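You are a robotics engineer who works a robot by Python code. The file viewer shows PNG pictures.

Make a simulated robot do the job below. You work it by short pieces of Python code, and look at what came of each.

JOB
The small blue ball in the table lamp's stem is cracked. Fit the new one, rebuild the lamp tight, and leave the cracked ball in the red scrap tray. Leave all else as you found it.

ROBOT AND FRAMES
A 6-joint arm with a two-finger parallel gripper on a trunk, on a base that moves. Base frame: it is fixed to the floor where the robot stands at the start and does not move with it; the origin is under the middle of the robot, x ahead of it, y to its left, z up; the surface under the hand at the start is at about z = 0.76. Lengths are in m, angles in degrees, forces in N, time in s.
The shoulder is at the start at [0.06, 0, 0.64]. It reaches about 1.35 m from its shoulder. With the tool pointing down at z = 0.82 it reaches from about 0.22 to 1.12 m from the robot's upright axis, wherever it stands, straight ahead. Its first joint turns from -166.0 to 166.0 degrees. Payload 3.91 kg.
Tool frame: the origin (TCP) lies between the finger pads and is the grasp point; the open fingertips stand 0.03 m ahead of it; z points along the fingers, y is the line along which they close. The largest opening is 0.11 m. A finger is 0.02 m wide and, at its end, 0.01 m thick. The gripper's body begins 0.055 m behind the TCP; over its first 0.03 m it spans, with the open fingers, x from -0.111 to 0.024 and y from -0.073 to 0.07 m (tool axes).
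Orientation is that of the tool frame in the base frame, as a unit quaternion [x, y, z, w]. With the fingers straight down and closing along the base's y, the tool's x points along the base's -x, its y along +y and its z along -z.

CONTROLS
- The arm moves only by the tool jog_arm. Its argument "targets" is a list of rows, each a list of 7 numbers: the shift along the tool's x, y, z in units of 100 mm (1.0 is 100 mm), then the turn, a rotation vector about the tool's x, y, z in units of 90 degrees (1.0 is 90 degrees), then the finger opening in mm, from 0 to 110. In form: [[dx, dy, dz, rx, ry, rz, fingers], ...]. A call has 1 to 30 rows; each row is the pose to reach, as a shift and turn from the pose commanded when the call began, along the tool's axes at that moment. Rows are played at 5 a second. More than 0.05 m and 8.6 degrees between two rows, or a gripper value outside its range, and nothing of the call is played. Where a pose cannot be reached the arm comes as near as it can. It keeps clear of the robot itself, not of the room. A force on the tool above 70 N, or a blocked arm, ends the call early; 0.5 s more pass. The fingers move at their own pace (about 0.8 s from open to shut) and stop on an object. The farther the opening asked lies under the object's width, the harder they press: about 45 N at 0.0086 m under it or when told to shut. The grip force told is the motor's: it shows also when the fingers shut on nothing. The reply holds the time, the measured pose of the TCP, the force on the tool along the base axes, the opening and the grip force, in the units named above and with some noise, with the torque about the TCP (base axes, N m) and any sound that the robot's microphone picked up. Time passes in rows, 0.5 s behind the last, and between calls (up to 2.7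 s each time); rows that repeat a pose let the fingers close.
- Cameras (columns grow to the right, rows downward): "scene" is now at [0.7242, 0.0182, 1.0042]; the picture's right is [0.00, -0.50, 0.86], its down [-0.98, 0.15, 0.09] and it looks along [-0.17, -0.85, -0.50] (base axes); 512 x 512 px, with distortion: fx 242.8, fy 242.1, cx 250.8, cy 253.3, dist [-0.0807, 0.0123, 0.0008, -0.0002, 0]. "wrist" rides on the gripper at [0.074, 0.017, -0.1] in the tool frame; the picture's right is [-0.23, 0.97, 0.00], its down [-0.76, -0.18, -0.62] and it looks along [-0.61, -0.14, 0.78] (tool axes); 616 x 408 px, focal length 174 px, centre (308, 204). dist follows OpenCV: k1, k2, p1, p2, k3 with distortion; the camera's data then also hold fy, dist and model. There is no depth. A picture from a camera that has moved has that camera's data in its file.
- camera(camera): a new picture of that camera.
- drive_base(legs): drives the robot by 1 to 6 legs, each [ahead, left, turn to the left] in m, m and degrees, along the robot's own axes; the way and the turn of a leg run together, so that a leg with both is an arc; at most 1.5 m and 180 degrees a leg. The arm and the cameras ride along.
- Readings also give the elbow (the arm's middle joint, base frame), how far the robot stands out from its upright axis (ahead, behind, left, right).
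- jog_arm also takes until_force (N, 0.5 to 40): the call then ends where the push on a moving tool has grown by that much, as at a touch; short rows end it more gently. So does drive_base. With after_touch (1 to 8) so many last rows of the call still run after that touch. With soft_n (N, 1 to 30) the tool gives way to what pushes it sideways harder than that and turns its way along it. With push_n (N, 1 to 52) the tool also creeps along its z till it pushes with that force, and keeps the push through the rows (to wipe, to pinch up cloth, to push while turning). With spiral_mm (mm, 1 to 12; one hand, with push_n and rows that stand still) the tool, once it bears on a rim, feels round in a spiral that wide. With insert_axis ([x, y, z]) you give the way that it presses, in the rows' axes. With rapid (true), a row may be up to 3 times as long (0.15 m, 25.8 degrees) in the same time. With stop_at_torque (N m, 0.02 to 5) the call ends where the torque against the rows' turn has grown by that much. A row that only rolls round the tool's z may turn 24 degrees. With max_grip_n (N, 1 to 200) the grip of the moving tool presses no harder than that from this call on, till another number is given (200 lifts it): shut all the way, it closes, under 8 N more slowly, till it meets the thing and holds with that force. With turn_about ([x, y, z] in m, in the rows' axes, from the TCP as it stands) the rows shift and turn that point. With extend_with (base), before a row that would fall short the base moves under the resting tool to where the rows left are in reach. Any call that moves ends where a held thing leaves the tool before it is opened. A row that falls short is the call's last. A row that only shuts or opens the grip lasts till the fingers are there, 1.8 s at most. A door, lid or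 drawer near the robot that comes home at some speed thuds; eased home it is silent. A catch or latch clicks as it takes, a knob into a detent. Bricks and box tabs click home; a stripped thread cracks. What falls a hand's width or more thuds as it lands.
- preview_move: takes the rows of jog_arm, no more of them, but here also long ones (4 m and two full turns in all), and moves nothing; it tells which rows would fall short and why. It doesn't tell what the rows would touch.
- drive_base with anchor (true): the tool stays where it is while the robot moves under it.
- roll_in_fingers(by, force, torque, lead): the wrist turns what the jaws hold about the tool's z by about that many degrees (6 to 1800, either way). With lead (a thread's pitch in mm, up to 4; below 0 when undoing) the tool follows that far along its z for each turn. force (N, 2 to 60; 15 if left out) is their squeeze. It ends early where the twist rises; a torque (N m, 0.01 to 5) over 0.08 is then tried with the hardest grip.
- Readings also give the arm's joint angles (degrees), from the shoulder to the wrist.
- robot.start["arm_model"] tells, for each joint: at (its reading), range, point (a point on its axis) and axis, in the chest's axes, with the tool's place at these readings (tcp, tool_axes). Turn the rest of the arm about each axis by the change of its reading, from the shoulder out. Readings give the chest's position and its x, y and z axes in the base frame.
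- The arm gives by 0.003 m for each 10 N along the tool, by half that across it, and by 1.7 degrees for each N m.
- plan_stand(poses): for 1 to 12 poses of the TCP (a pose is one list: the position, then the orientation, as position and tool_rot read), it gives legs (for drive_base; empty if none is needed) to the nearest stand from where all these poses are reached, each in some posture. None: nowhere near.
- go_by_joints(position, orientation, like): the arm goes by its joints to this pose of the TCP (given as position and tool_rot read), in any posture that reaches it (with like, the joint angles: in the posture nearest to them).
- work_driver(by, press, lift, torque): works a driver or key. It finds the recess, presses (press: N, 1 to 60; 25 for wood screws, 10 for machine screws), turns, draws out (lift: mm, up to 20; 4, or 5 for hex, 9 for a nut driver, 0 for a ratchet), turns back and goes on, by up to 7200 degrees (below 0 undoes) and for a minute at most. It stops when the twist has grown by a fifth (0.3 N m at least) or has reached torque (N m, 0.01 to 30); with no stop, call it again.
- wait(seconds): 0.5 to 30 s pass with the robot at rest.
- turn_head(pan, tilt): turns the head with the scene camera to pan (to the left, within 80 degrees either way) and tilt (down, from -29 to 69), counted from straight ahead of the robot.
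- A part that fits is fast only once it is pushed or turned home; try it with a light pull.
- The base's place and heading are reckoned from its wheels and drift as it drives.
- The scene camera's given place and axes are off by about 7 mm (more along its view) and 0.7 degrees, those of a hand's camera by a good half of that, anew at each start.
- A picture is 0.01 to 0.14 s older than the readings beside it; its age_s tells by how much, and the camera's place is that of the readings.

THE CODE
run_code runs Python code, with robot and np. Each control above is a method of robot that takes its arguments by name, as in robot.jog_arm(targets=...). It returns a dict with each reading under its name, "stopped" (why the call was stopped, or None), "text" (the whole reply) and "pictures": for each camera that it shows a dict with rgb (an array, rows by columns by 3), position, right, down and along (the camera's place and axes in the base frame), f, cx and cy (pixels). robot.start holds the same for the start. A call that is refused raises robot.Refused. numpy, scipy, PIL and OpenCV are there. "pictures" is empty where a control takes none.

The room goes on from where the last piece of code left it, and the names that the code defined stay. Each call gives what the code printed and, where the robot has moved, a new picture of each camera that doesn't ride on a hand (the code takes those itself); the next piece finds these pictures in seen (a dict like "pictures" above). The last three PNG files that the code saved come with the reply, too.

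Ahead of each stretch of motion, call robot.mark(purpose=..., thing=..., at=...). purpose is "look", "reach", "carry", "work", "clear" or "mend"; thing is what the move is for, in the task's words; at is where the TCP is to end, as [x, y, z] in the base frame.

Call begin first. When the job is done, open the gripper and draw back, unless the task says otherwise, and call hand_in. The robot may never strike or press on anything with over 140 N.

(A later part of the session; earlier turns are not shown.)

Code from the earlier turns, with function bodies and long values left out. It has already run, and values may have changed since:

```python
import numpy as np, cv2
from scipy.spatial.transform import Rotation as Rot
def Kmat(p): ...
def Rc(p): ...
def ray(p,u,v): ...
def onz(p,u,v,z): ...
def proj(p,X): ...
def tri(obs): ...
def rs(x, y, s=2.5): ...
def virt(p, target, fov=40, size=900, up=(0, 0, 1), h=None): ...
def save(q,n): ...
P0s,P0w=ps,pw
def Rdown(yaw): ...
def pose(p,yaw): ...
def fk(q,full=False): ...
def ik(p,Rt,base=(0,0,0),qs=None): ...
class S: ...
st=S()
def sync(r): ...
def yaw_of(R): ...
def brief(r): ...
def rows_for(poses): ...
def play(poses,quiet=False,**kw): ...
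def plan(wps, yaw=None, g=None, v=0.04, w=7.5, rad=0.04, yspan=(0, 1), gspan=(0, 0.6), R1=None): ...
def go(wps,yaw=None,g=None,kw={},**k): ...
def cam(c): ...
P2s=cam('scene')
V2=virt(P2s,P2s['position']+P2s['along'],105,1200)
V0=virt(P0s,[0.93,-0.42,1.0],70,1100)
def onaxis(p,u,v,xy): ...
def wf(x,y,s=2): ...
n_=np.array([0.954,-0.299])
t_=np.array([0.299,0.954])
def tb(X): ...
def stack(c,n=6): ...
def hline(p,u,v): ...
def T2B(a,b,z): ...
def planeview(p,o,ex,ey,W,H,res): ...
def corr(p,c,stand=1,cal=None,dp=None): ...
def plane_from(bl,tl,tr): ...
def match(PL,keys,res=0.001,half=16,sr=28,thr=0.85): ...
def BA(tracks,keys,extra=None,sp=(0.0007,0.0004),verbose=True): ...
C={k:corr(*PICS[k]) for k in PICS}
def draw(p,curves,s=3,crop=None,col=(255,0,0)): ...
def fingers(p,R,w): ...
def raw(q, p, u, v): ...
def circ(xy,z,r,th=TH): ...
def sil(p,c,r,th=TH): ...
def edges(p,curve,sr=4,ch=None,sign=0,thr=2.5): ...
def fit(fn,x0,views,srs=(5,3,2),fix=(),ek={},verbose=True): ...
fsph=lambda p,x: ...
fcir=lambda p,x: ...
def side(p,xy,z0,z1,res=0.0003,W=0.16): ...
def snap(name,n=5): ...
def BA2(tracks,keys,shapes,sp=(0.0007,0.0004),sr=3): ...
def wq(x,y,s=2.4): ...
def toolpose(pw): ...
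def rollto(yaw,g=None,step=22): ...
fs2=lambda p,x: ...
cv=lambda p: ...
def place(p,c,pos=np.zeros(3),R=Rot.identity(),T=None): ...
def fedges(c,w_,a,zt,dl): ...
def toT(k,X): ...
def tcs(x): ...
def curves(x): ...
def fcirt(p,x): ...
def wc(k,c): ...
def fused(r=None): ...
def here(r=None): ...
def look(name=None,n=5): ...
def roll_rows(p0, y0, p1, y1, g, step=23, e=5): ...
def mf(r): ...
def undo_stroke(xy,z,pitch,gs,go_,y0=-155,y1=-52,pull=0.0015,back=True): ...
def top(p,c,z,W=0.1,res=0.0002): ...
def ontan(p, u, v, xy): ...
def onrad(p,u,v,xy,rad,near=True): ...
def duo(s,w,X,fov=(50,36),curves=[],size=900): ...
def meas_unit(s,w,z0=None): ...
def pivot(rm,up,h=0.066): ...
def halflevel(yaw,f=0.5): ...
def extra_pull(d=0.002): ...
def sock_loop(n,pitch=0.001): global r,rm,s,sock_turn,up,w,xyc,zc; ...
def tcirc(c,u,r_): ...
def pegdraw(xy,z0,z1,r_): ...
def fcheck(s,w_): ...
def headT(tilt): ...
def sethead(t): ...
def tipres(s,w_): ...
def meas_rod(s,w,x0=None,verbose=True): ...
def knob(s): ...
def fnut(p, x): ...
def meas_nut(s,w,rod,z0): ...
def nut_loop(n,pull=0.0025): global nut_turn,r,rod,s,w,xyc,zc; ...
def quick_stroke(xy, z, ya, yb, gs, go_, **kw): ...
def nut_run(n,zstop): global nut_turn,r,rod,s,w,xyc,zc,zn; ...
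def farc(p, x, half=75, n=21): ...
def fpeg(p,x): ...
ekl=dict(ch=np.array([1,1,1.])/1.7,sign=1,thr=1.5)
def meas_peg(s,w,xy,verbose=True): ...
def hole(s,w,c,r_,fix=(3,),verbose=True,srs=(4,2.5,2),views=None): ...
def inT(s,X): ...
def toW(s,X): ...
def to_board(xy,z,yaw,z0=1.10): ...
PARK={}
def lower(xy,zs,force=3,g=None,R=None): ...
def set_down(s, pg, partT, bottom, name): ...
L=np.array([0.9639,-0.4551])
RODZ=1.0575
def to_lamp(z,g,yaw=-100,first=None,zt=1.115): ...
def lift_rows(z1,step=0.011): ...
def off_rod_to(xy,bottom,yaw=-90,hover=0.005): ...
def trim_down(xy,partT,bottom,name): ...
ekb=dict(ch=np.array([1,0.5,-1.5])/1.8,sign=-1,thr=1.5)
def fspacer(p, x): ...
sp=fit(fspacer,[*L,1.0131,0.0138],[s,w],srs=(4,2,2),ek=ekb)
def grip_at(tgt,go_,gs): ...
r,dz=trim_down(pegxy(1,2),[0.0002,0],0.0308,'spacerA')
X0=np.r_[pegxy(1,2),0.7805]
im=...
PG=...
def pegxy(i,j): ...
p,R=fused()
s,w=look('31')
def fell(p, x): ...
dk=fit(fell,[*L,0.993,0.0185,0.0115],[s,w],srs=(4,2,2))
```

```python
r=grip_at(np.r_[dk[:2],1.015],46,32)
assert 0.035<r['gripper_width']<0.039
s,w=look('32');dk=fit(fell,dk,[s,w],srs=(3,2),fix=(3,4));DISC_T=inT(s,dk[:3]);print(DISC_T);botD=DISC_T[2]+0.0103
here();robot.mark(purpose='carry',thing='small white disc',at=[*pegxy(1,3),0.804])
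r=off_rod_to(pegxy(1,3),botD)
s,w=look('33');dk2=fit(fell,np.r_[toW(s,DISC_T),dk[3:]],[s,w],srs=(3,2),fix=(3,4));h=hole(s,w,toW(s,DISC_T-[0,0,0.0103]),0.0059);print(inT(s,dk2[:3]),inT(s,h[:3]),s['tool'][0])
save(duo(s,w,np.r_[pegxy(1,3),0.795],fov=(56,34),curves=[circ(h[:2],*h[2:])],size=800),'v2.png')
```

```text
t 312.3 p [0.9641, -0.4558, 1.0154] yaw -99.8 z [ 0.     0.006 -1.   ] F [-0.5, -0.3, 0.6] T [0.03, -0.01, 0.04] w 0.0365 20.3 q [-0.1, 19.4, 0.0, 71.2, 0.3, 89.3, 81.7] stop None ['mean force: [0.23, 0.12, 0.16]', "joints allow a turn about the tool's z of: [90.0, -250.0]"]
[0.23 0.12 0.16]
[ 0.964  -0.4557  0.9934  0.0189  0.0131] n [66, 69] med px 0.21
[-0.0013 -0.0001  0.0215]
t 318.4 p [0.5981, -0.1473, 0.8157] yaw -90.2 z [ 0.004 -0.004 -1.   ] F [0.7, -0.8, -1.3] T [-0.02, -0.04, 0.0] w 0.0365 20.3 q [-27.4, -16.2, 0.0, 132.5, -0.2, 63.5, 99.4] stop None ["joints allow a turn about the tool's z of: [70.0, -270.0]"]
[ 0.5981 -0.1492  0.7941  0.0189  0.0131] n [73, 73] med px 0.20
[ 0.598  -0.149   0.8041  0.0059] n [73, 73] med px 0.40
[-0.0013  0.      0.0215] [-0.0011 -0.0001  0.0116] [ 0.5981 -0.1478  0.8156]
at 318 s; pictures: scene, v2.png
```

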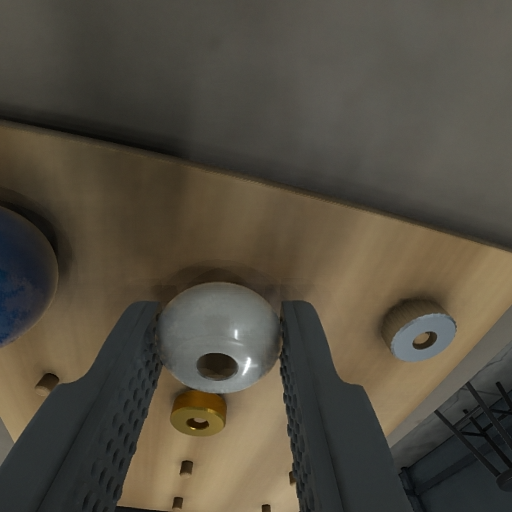

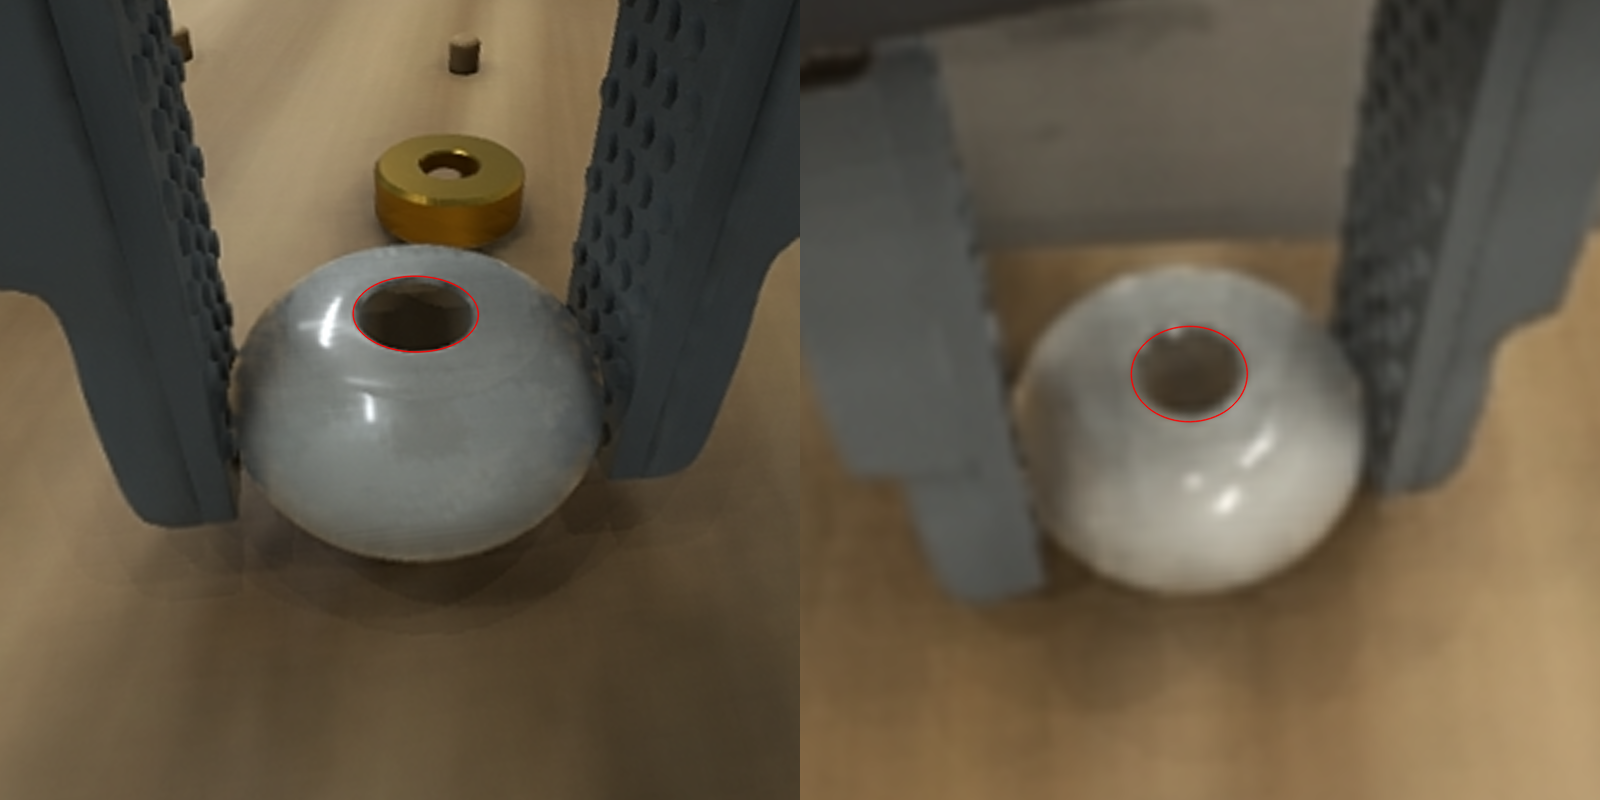

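```python
nh=hole(s,w,[0.5204,-0.1334,0.7832],0.0049);off=(nh[:2]-[0.5204,-0.1334])*0.5;print(off)
r,dz=trim_down(pegxy(1,3)+off,[-0.0014,0],0.0317,'disc')
assert abs(dz)<0.002
robot.mark(purpose='clear',thing='small white disc',at=[*st.p[:2],0.86])
here();r=play([(st.p.copy(),st.R,48)],quiet=True)
robot.mark(purpose='reach',thing='lower brass spacer',at=[*L,1.006])
r=to_lamp(1.013,39)
s,w=look('34');print(s['tool'][0],s['tool'][1].apply([0,0,1]))
sp=fit(fspacer,[*L,0.9840,0.0138],[s,w],srs=(4,2,2),ek=ekb)
save(np.hstack([draw(virt(p,np.r_[L,1.0],f,900),[fspacer(p,sp),circ(L,RODZ,0.005)],1) for p,f in((s,70),(w,80))]),'v.png')
```

```text
[ 0.5204 -0.1337  0.7828  0.0049] n [73, 73] med px 0.20
[-0.     -0.0002]
trim [-1.9866 -2.0857] gap 0.0034
t 319.9 p [0.596, -0.1523, 0.81] yaw -90.2 z [ 0.004 -0.004 -1.   ] F [0.1, 0.0, 0.3] T [0.0, 0.01, -0.01] w 0.0365 20.2 q [-26.8, -16.3, 0.0, 133.0, -0.2, 63.0, 98.9] stop stopped in row 5: the force on the tool changed by as much as was asked; the commanded pose now lies on the row's line, as far along as the tool got ["joints allow a turn about the tool's z of: [70.0, -270.0]", "stopped in row 5: the force on the tool changed by as much as was asked; the commanded pose now lies on the row's line, as far along as the tool got"]
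landed 0.0063 from the expected height [-0.0003 -0.0004]
Traceback (most recent call last):
  File "code72", line 4, in <module>
    assert abs(dz)<0.002
           ^^^^^^^^^^^^^
AssertionError
at 320 s; pictures: scene
```

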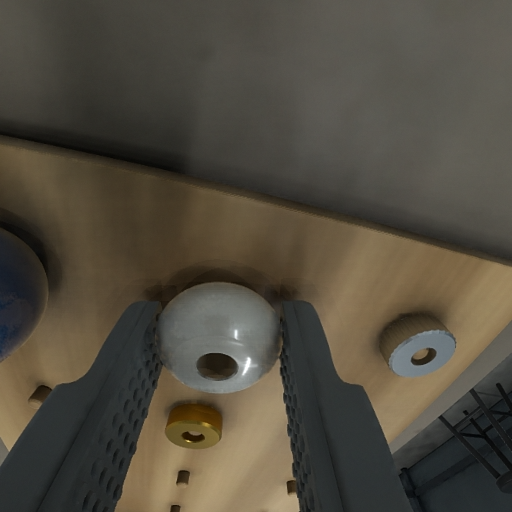

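```python
def retrim(xy,partT,bottom,name):
    p,R=fused();st.p,st.R=p.copy(),R
    ax_=p+R.apply([partT[0],partT[1],bottom]);d=xy-ax_[:2];print('trim',d*1000)
    zc_=0.7725+bottom
    r=lower(p[:2]+d*0.9,[p[2]]+list(np.arange(p[2]-0.0017,zc_-0.005,-0.002)),force=4);p,R=fused();dz=p[2]-zc_;print('landed %.4f'%dz)
    PARK[name]=(xy.copy(),p,yaw_of(R));return r,dz
r,dz=retrim(pegxy(1,3),[-0.0014,0],0.0317,'disc')
assert abs(dz)<0.002
robot.mark(purpose='clear',thing='small white disc',at=[*st.p[:2],0.86])
here();r=play([(st.p.copy(),st.R,48)],quiet=True)
robot.mark(purpose='reach',thing='lower brass spacer',at=[*L,1.006])
r=to_lamp(1.013,39)
s,w=look('34');print(s['tool'][0],s['tool'][1].apply([0,0,1]))
sp=fit(fspacer,[*L,0.9840,0.0138],[s,w],srs=(4,2,2),ek=ekb)
save(np.hstack([draw(virt(p,np.r_[L,1.0],f,900),[fspacer(p,sp),circ(L,RODZ,0.005)],1) for p,f in((s,70),(w,80))]),'v.png')
```

```text
trim [0.1687 2.0642]
t 321.9 p [0.5943, -0.1508, 0.8031] yaw -90.2 z [ 0.004 -0.004 -1.   ] F [0.2, 0.3, 0.6] T [0.01, 0.01, 0.0] w 0.0365 19.9 q [-27.1, -16.0, 0.0, 133.6, -0.2, 62.2, 99.2] stop stopped in row 6: the force on the tool changed by as much as was asked; the commanded pose now lies on the row's line, as far along as the tool got ["joints allow a turn about the tool's z of: [70.0, -270.0]", "stopped in row 6: the force on the tool changed by as much as was asked; the commanded pose now lies on the row's line, as far along as the tool got"]
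landed -0.0004
t 326.9 p [0.9656, -0.4561, 1.0116] yaw -99.8 z [-0.005  0.003 -1.   ] F [0.6, 0.1, -0.1] T [0.01, -0.01, -0.01] w 0.039 0.0 q [-0.1, 19.6, 0.0, 71.4, 0.1, 89.3, 81.7] stop None ["joints allow a turn about the tool's z of: [90.0, -250.0]"]
[ 0.9656 -0.4558  1.0109] [-0.0052  0.0036 -1.    ]
[ 0.9642 -0.4558  0.9837  0.0138] n [39, 39] med px 0.30
at 327 s; pictures: scene, v.png
```

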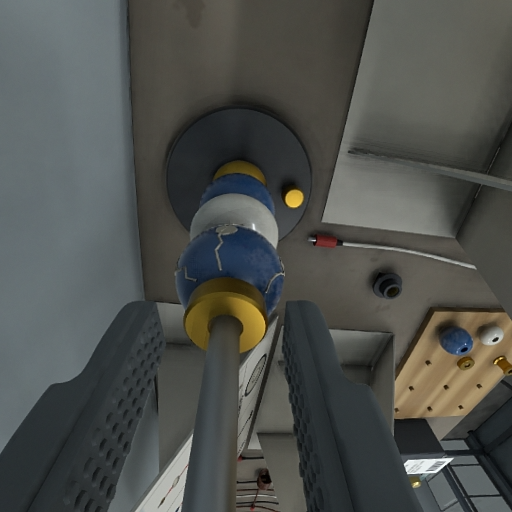

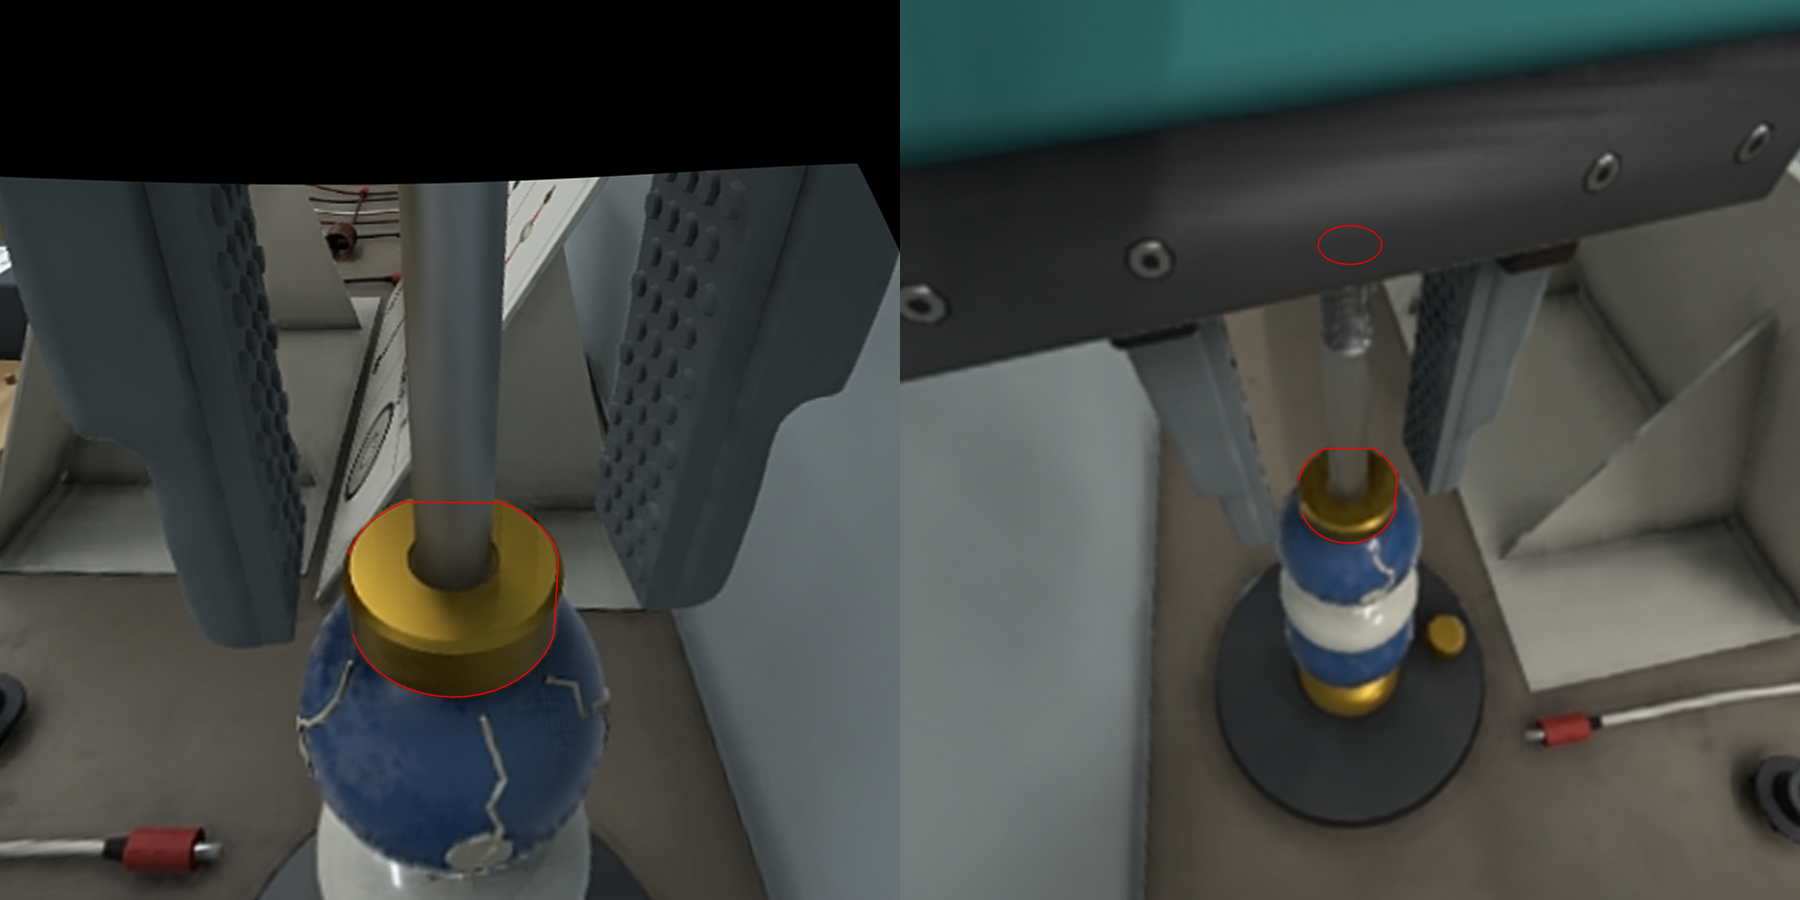

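```python
r=grip_at(np.r_[(sp[:2]+L)/2,1.0058],36,22)
assert 0.025<r['gripper_width']<0.028
s,w=look('35');sp=fit(fspacer,sp,[s,w],srs=(3,2),ek=ekb);SB_T=inT(s,sp[:3]);print(SB_T);botB=SB_T[2]+0.0106
here();robot.mark(purpose='carry',thing='lower brass spacer',at=[*pegxy(0,2),0.805])
r=off_rod_to(pegxy(0,2),botB)
s,w=look('36');h=hole(s,w,toW(s,[0,0,botB-0.010]),0.0059,views=[s]);print(inT(s,h[:3]),s['tool'][0])
sp2=fit(fspacer,np.r_[toW(s,SB_T),0.0138],[s,w],srs=(3,2),ek=ekb);print(inT(s,sp2[:3]))
print(fit(farc,[*pegxy(0,2),0.7725,0.0039],[s],srs=(3,2),fix=(2,3),ek=ekl,verbose=False),pegxy(0,2))
save(duo(s,w,np.r_[pegxy(0,2),0.79],fov=(50,32),curves=[circ(h[:2],*h[2:]),circ(pegxy(0,2),0.7725,0.0039)],size=800),'v2.png')
```

```text
t 328.2 p [0.9641, -0.4549, 1.0062] yaw -99.8 z [-0.003  0.003 -1.   ] F [-0.5, -0.4, 0.4] T [0.02, 0.02, 0.01] w 0.0268 22.3 q [-0.1, 19.2, 0.0, 72.4, 0.2, 88.2, 81.7] stop None ['mean force: [0.13, 0.03, -0.15]', "joints allow a turn about the tool's z of: [90.0, -250.0]"]
[ 0.13  0.03 -0.15]
[ 0.9639 -0.4558  0.9839  0.0138] n [39, 39] med px 0.23
[-0.0009 -0.0001  0.0221]
t 335.1 p [0.6926, -0.0944, 0.8192] yaw -90.2 z [-0.003 -0.006 -1.   ] F [0.2, -0.3, -0.1] T [0.0, 0.0, -0.02] w 0.0268 23.0 q [-31.8, -5.8, 0.0, 123.0, -0.3, 62.9, 103.9] stop None ["joints allow a turn about the tool's z of: [60.0, -270.0]"]
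[ 0.6923 -0.0935  0.7963  0.0059] n [73] med px 0.16
[0.0001 0.     0.023 ] [ 0.6924 -0.0935  0.8193]
[ 0.6923 -0.0945  0.7972  0.0138] n [39, 39] med px 0.21
[-0.0009 -0.      0.0222]
[ 0.6899 -0.0961  0.7725  0.0039] [ 0.69   -0.0957]
at 335 s; pictures: scene, v2.png
```

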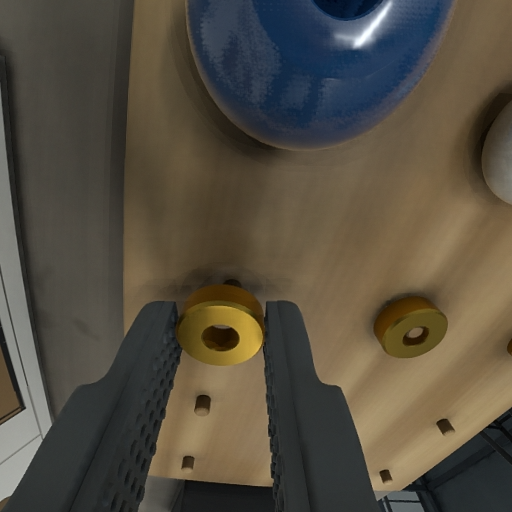

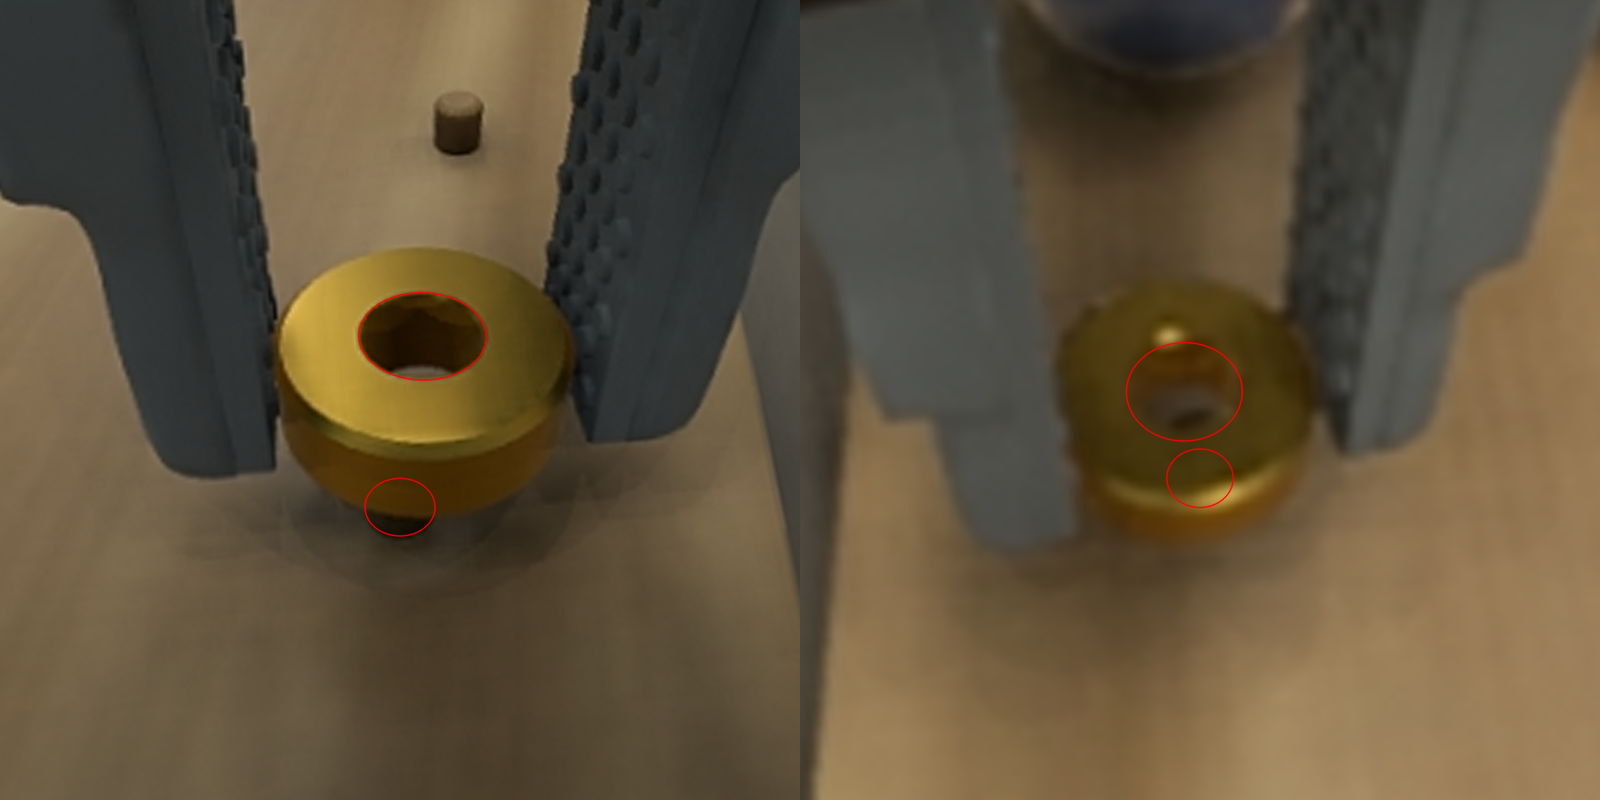

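```python
r,dz=trim_down(np.array([0.6899,-0.0959]),[-0.0008,0],0.0325,'spacerB')
if dz>0.003: r,dz=retrim(np.array([0.6899,-0.0959]),[-0.0008,0],0.0325,'spacerB')
def Rlean(yaw,th): return Rdown(yaw)*Rot.from_euler('y',th,degrees=True)
for th in(28,-28):
    R=Rlean(-107,th);print(th,'rod in tool',R.inv().apply([0,0,1]),'tool z',R.apply([0,0,1]))
```

```text
trim [-2.4074 -1.4492] gap 0.0063
t 337.3 p [0.6884, -0.0963, 0.8055] yaw -90.2 z [-0.003 -0.006 -1.   ] F [0.8, 0.7, 0.8] T [0.0, 0.02, 0.03] w 0.0268 22.2 q [-31.6, -5.5, 0.0, 124.3, -0.3, 61.4, 103.7] stop stopped in row 8: the force on the tool changed by as much as was asked; the commanded pose now lies on the row's line, as far along as the tool got ["joints allow a turn about the tool's z of: [60.0, -270.0]", "stopped in row 8: the force on the tool changed by as much as was asked; the commanded pose now lies on the row's line, as far along as the tool got"]
landed 0.0002 from the expected height [-0.0009 -0.0006]
28 rod in tool [ 0.4695 -0.     -0.8829] tool z [ 0.1373  0.449  -0.8829]
-28 rod in tool [-0.4695  0.     -0.8829] tool z [-0.1373 -0.449  -0.8829]
at 337 s; pictures: scene
```

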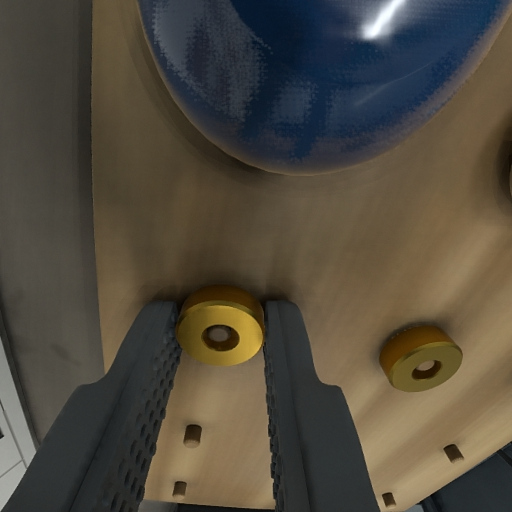

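```python
BASE=(0.1533,-0.1924,-18.2)
def links(p,R,qs=None):
    q,e=ik(p,R.as_matrix(),BASE,qs);_,_,pts=fk(q,True);Rb=Rot.from_euler('z',BASE[2],degrees=True)
    return q,e,np.array([Rb.apply(np.array(x)+[0.062,0,0.6388])+[BASE[0],BASE[1],0] for x in pts])
def segd(a,b,c,d):
    u=np.linspace(0,1,60)[:,None];return np.linalg.norm((a+(b-a)*u)[:,None]-(c+(d-c)*u)[None],axis=2).min()
ctl=tri([(C['2s'],*raw(V2,P2s,571,446)),(C['0s'],*raw(V0,P0s,681,526)),(C['3w'],*wf(643,431)),(C['4s'],731/2.4,129/2.4)]);ctr=tri([(C['2s'],*raw(V2,P2s,715,317)),(C['0s'],*raw(V0,P0s,934,538)),(C['3w'],*wf(990,361))]);print(tb(ctl[0]),ctl[1],tb(ctr[0]),ctr[1]);CT=(ctl[0],ctr[0])
RB=Rlean(-107,28);ZB=0.020
tB=np.r_[L,0.953]-ZB*RB.apply([0,0,1])
q,e,pts=links(tB,RB,[0,19,70,0,90,80]);print(np.round(q),e,[tb(x) for x in pts],'forearm-card',segd(pts[2],pts[4],*CT),segd(pts[3],pts[4],*CT))
# tray
t3=[onz(C['3w'],*wf(*uv),0.785) for uv in((955,512),(1037,489),(985,436))];print([tb(x) for x in t3])
save(np.hstack([planeview(C[k],T2B(0.62,-0.5,0.785),np.r_[-t_,0],np.r_[-n_,0],0.36,0.36,0.0006)[0] for k in('3w','2w','3s')]),'v.png')
```

```text
[ 0.469 -0.116  1.026] [array([ 0.1, -0.2]), array([ 0.5, -0.9]), array([ 0. , -0.9]), array([ 1.5, -0.4])] [ 0.472 -0.532  1.026] [array([ 0.3, -0. ]), array([ 0. , -0.7]), array([-0.6, -0.8])]
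[ 7. 21. 77. 28. 87. 79.] 1.671732209884702e-07 [array([-0.178, -0.139,  0.49 ]), array([-0.178, -0.139,  0.64 ]), array([ 0.071, -0.175,  1.178]), array([ 0.249, -0.2  ,  1.201]), array([ 0.614, -0.252,  1.152]), array([ 0.614, -0.219,  1.09 ])] forearm-card 0.13238357354097205 0.14366479005637564
[array([ 0.373, -0.607,  0.785]), array([ 0.374, -0.768,  0.785]), array([ 0.478, -0.778,  0.785])]
at 337 s; pictures: v.png
```

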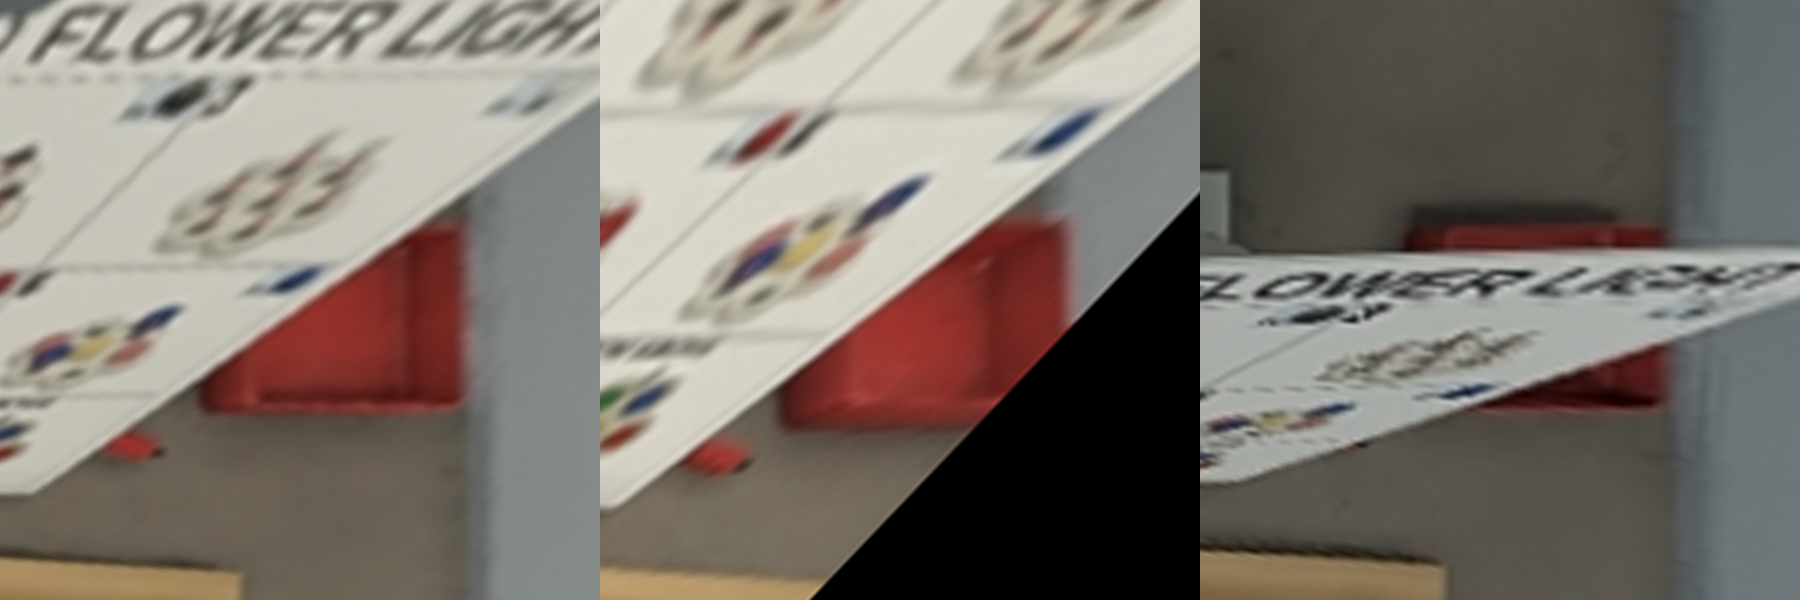

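```python
robot.mark(purpose='clear',thing='lower brass spacer',at=[*st.p[:2],0.86])
here();r=play([(st.p.copy(),st.R,38)],quiet=True)
robot.mark(purpose='reach',thing='cracked small blue ball',at=list(tB))
zt=RB.apply([0,0,1])
pl=plan([np.r_[st.p[:2],0.94],T2B(0.38,-0.08,1.125),tB-0.17*zt,tB-0.012*zt],R1=RB,g=58,v=0.036,rad=[0.06,0.1,0.04],yspan=(0.15,0.68),gspan=(0.2,0.6))
t=robot.preview_move(targets=rows_for(pl))['text'];print(len(pl),t);assert t.startswith('every')
print(np.array([tb(p) for p,_,_ in pl])[8:])
r=play(pl)
s,w=look('37');cb=fit(fsph,[*L,0.953,0.022],[s,w],srs=(6,3,2));print(inT(s,cb[:3]),s['tool'][1].inv().apply([0,0,1]))
save(draw(w,[sil(w,cb[:3],cb[3]),circ(L,RODZ,0.005)],2.4),'w.png')
```

```text
26 every row is in reach
[[ 0.313  0.016  1.034]
 [ 0.329 -0.007  1.055]
 [ 0.345 -0.03   1.076]
 [ 0.364 -0.052  1.094]
 [ 0.387 -0.075  1.108]
 [ 0.412 -0.097  1.117]
 [ 0.439 -0.119  1.123]
 [ 0.468 -0.138  1.123]
 [ 0.497 -0.158  1.123]
 [ 0.526 -0.177  1.122]
 [ 0.555 -0.196  1.122]
 [ 0.584 -0.215  1.121]
 [ 0.611 -0.224  1.105]
 [ 0.614 -0.21   1.074]
 [ 0.614 -0.194  1.043]
 [ 0.614 -0.177  1.012]
 [ 0.614 -0.166  0.992]
 [ 0.614 -0.161  0.981]]
t 344.0 p [0.9596, -0.4719, 0.9788] yaw -107.2 z [ 0.139  0.449 -0.883] F [-0.8, 0.0, -0.1] T [0.0, -0.01, -0.02] w 0.0578 0.0 q [8.1, 20.2, 0.0, 76.2, 27.7, 88.4, 78.9] stop None ["joints allow a turn about the tool's z of: [90.0, -250.0]"]
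[ 0.9639 -0.4556  0.953   0.0231] n [68, 73] med px 0.35
[0.0026 0.0001 0.0313] [ 0.4701  0.0003 -0.8826]
at 344 s; pictures: scene, w.png
```

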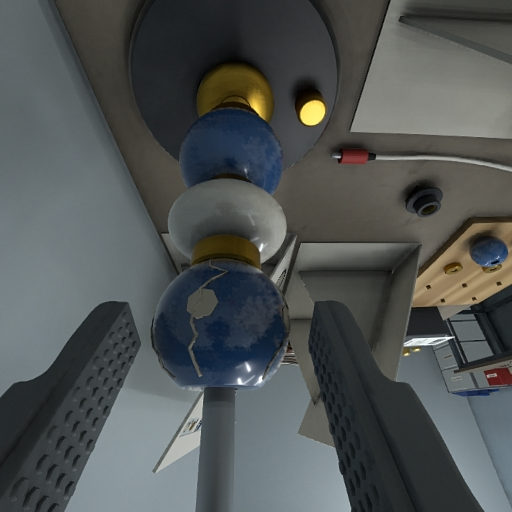

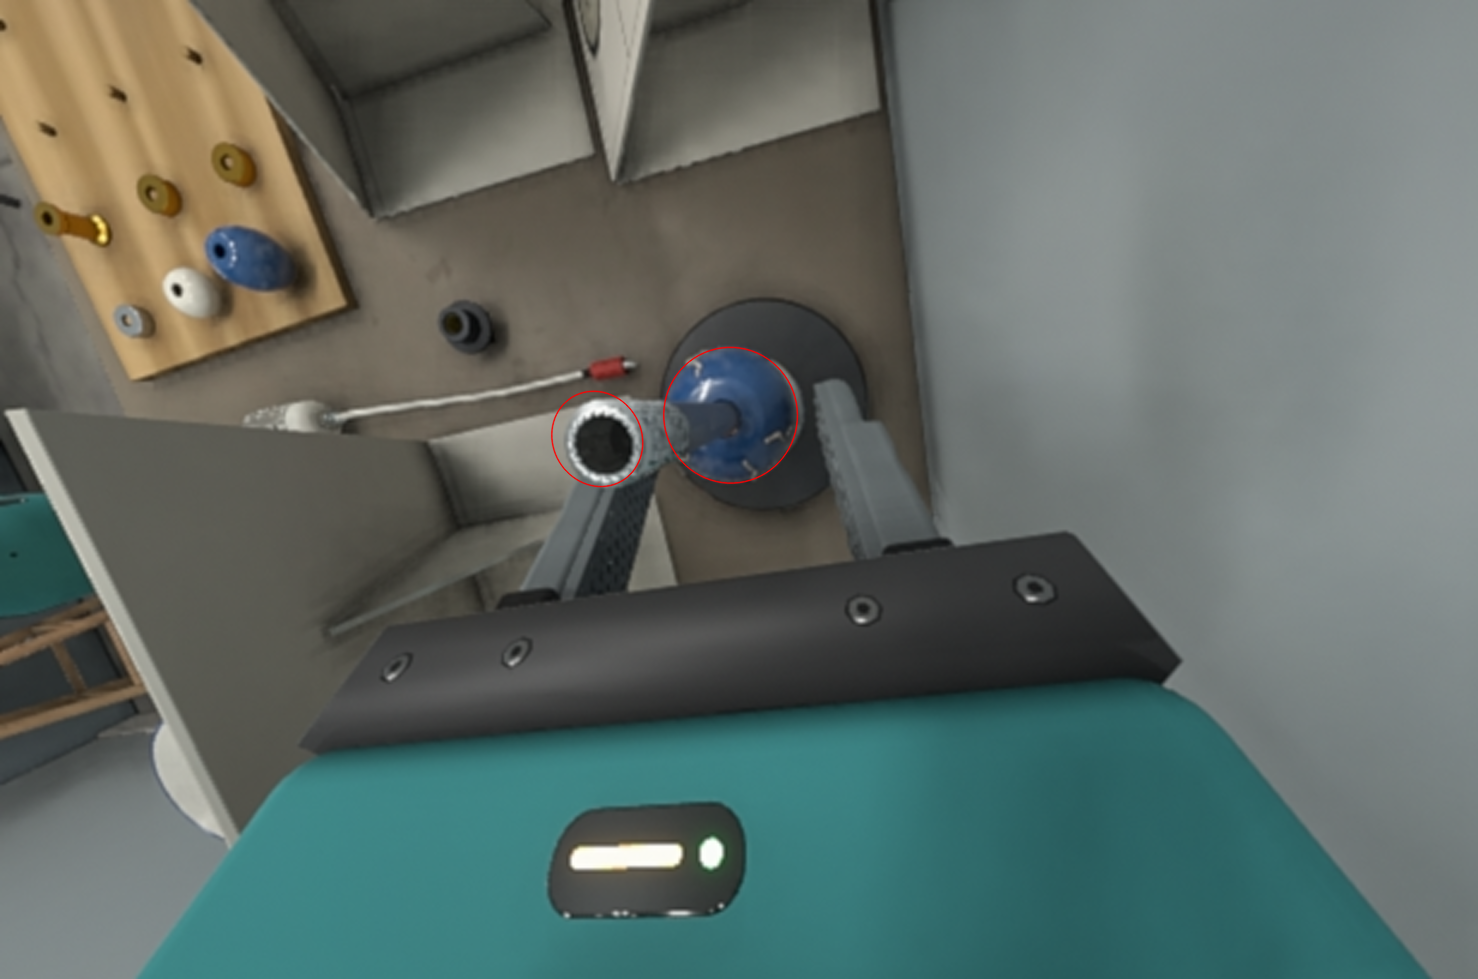

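```python
st.p,st.R=s['tool'][0].copy(),s['tool'][1]
tgt=cb[:3]-st.R.apply([0.001,0,0.020])
r=play([((st.p+tgt)/2,st.R,55),(tgt,st.R,53),(tgt,st.R,53),(tgt,st.R,38.5),(tgt,st.R,38.5)]);print(mf(r))
assert 0.041<r['gripper_width']<0.047
s,w=look('38');cb=fit(fsph,cb,[s,w],srs=(4,2));CB_T=inT(s,cb[:3]);print(CB_T)
TRAY=T2B(0.429,-0.70,0)[:2]
robot.mark(purpose='carry',thing='cracked small blue ball',at=[*TRAY,0.806])
pre=lift_rows(st.p[2]+0.132);r=play(pre)
s,w=look('39');print(inT(s,fit(fsph,np.r_[toW(s,CB_T),0.0225],[s,w],srs=(4,2))[:3]))
rod=meas_rod(s,w,np.r_[L,RODZ,0.0032]) if 0 else None
save(draw(s,[circ(L,RODZ,0.005),circ(L,0.9325,0.0135)],2),'v.png')
```

```text
t 345.8 p [0.9606, -0.4647, 0.971] yaw -107.3 z [ 0.136  0.45  -0.883] F [-0.1, -0.4, 1.1] T [-0.06, -0.01, -0.01] w 0.0448 26.8 q [7.6, 20.2, 0.0, 77.1, 27.8, 87.5, 79.0] stop None ['mean force: [0.09, 0.11, 0.4]', "joints allow a turn about the tool's z of: [90.0, -250.0]"]
[0.09 0.11 0.4 ]
[ 0.9638 -0.455   0.9533  0.023 ] n [68, 72] med px 0.38
[-0.0002 -0.0003  0.0207]
t 349.0 p [0.9615, -0.4659, 1.1038] yaw -107.3 z [ 0.136  0.45  -0.883] F [0.0, -0.1, -0.5] T [0.0, 0.01, -0.02] w 0.0448 26.9 q [7.6, 21.4, 0.0, 61.5, 28.2, 100.3, 85.7] stop None ["joints allow a turn about the tool's z of: [80.0, -250.0]"]
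[ 0.9636 -0.4558  1.0848  0.023 ] n [64, 73] med px 0.52
[ 0.0001 -0.0002  0.021 ]
at 349 s; pictures: scene, v.png
```

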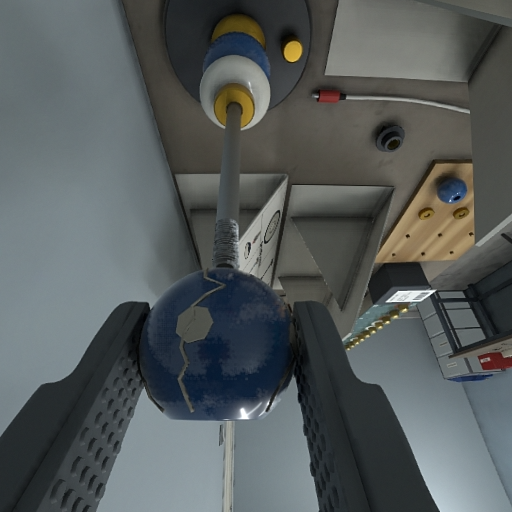

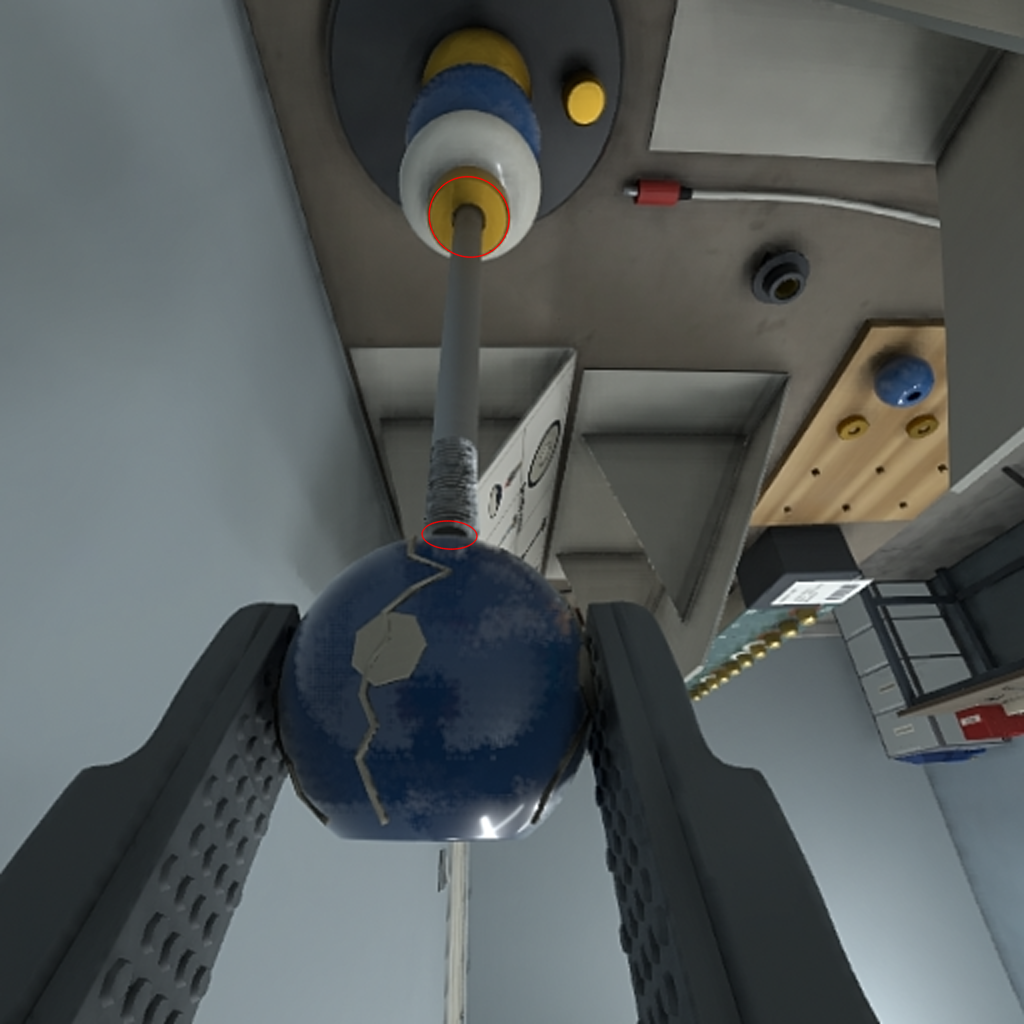

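```python
def handpts(g,held=None):
    P=[[sx*.01,sy*(g/2000+.01),.03] for sx in(1,-1) for sy in(1,-1)]+[[sx*.024,y,-.055] for sx in(1,-1) for y in np.linspace(-.07,.07,5)]+[[sx*.04,sy*.07,-.15] for sx in(1,-1) for sy in(1,-1)]
    P+=[[x,y,z] for x,z in((-.045,-.05),(-.078,-.032),(-.095,-.063),(-.112,-.095),(-.112,-.16)) for y in(-.035,0,.035)]+[[.1,y,z] for y in(-.01,.05) for z in(-.085,-.13)]
    return np.array(P+(held or []))
def rect_d(X,o,ex,ey,W,H):
    d=X-o;a=np.clip(d@ex,0,W);b=np.clip(d@ey,0,H);return np.linalg.norm(d-a[:,None]*ex-b[:,None]*ey,axis=1)
CARDS={'fair':plane_from(T2B(0.315,-0.112,0.76),CT[0],CT[1]),'mailer':plane_from(T2B(0.327,0.50,0.76),T2B(0.49,0.50,1.026),T2B(0.485,0.062,1.026)),'sheet':plane_from(T2B(0.55,0.46,0.76),T2B(0.71,0.46,1.03),T2B(0.71,0.035,1.03))}
def clearance(pl,held=None):
    out={}
    for p,R,g in pl:
        X=p+R.apply(handpts(g,held));T=X[:,:2]@n_-0.442;tt=X[:,:2]@t_
        d=dict(back=0.735-T.max(),right=tt.min()+0.828,**{k:rect_d(X,*v).min() for k,v in CARDS.items()})
        for k,v in d.items(): out[k]=round(min(out.get(k,9),float(v)),3)
    return out
here();RT=Rlean(-25,20);TRAY=T2B(0.429,-0.695,0)[:2]
tT=np.r_[TRAY,0.815]-RT.apply(CB_T)
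pl=plan([st.p+[0,0,0.03],T2B(0.46,-0.45,1.14),np.r_[tT[:2],1.08],tT],R1=RT,v=0.04,rad=[0.02,0.1,0.08],yspan=(0.15,0.65))
t=robot.preview_move(targets=rows_for(pl))['text'];print(len(pl),t,clearance(pl,[[0,0,0.045]]));assert t.startswith('every')
assert min(clearance(pl,[[0,0,0.045]]).values())>0.025
r=play(pl)
s,w=look('40');print(tb(toW(s,CB_T)))
save(draw(w,[circ(TRAY,0.763,0.01)],2.4),'w.png')
```

```text
24 would fall short: row 8, 9, 10, 11, 12, 13, 14, 15, 16, 17, 18 (row 8: joint 5 at its end (1 is at the shoulder); short by 0.036 m and 8.0 degrees; another posture of the arm reaches the last pose; with extend_with the robot looks for a place from which the rows are in reach) {'back': 0.05, 'right': 0.052, 'fair': 0.058, 'mailer': 0.23, 'sheet': 0.192}
Traceback (most recent call last):
  File "code79", line 19, in <module>
    t=robot.preview_move(targets=rows_for(pl))['text'];print(len(pl),t,clearance(pl,[[0,0,0.045]]));assert t.startswith('every')
                                                                                                           ~~~~~~~~~~~~^^^^^^^^^
AssertionError
at 349 s; pictures: scene
```

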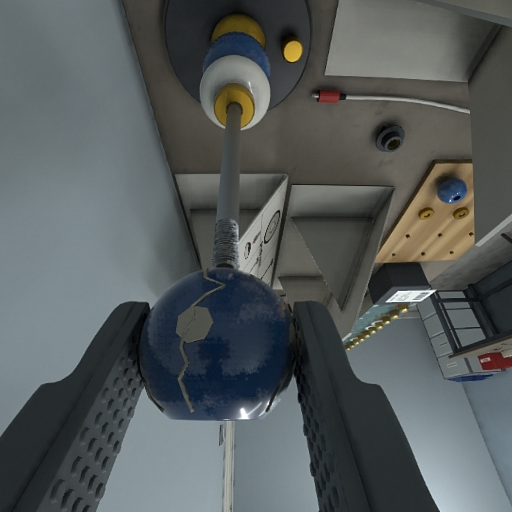

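```python
RT=Rdown(-50);TRAY=T2B(0.429,-0.69,0)[:2]
tT=np.r_[TRAY,0.812]-RT.apply(CB_T)
pl=plan([st.p+[0,0,0.028],T2B(0.47,-0.48,1.13),np.r_[tT[:2],1.07],tT],R1=RT,v=0.04,rad=[0.02,0.1,0.08],yspan=(0.1,0.6))
t=robot.preview_move(targets=rows_for(pl))['text'];cl=clearance(pl,[[0,0,0.045]]);print(len(pl),t,cl);assert t.startswith('every')
assert min(cl.values())>0.025
r=play(pl)
s,w=look('40');print(tb(toW(s,CB_T)))
save(draw(w,[circ(TRAY,0.763,0.01)],2.4),'w.png')
```

```text
23 every row is in reach {'back': 0.051, 'right': 0.049, 'fair': 0.045, 'mailer': 0.231, 'sheet': 0.193}
t 354.4 p [0.6258, -0.919, 0.8318] yaw -49.9 z [-0.002  0.001 -1.   ] F [0.3, 0.5, -0.5] T [-0.01, 0.01, 0.03] w 0.0448 26.5 q [41.6, 23.8, 0.0, 83.9, 0.1, 72.0, -9.8] stop None ["joints allow a turn about the tool's z of: [180.0, -160.0]"]
[ 0.43  -0.69   0.811]
at 354 s; pictures: scene, w.png
```

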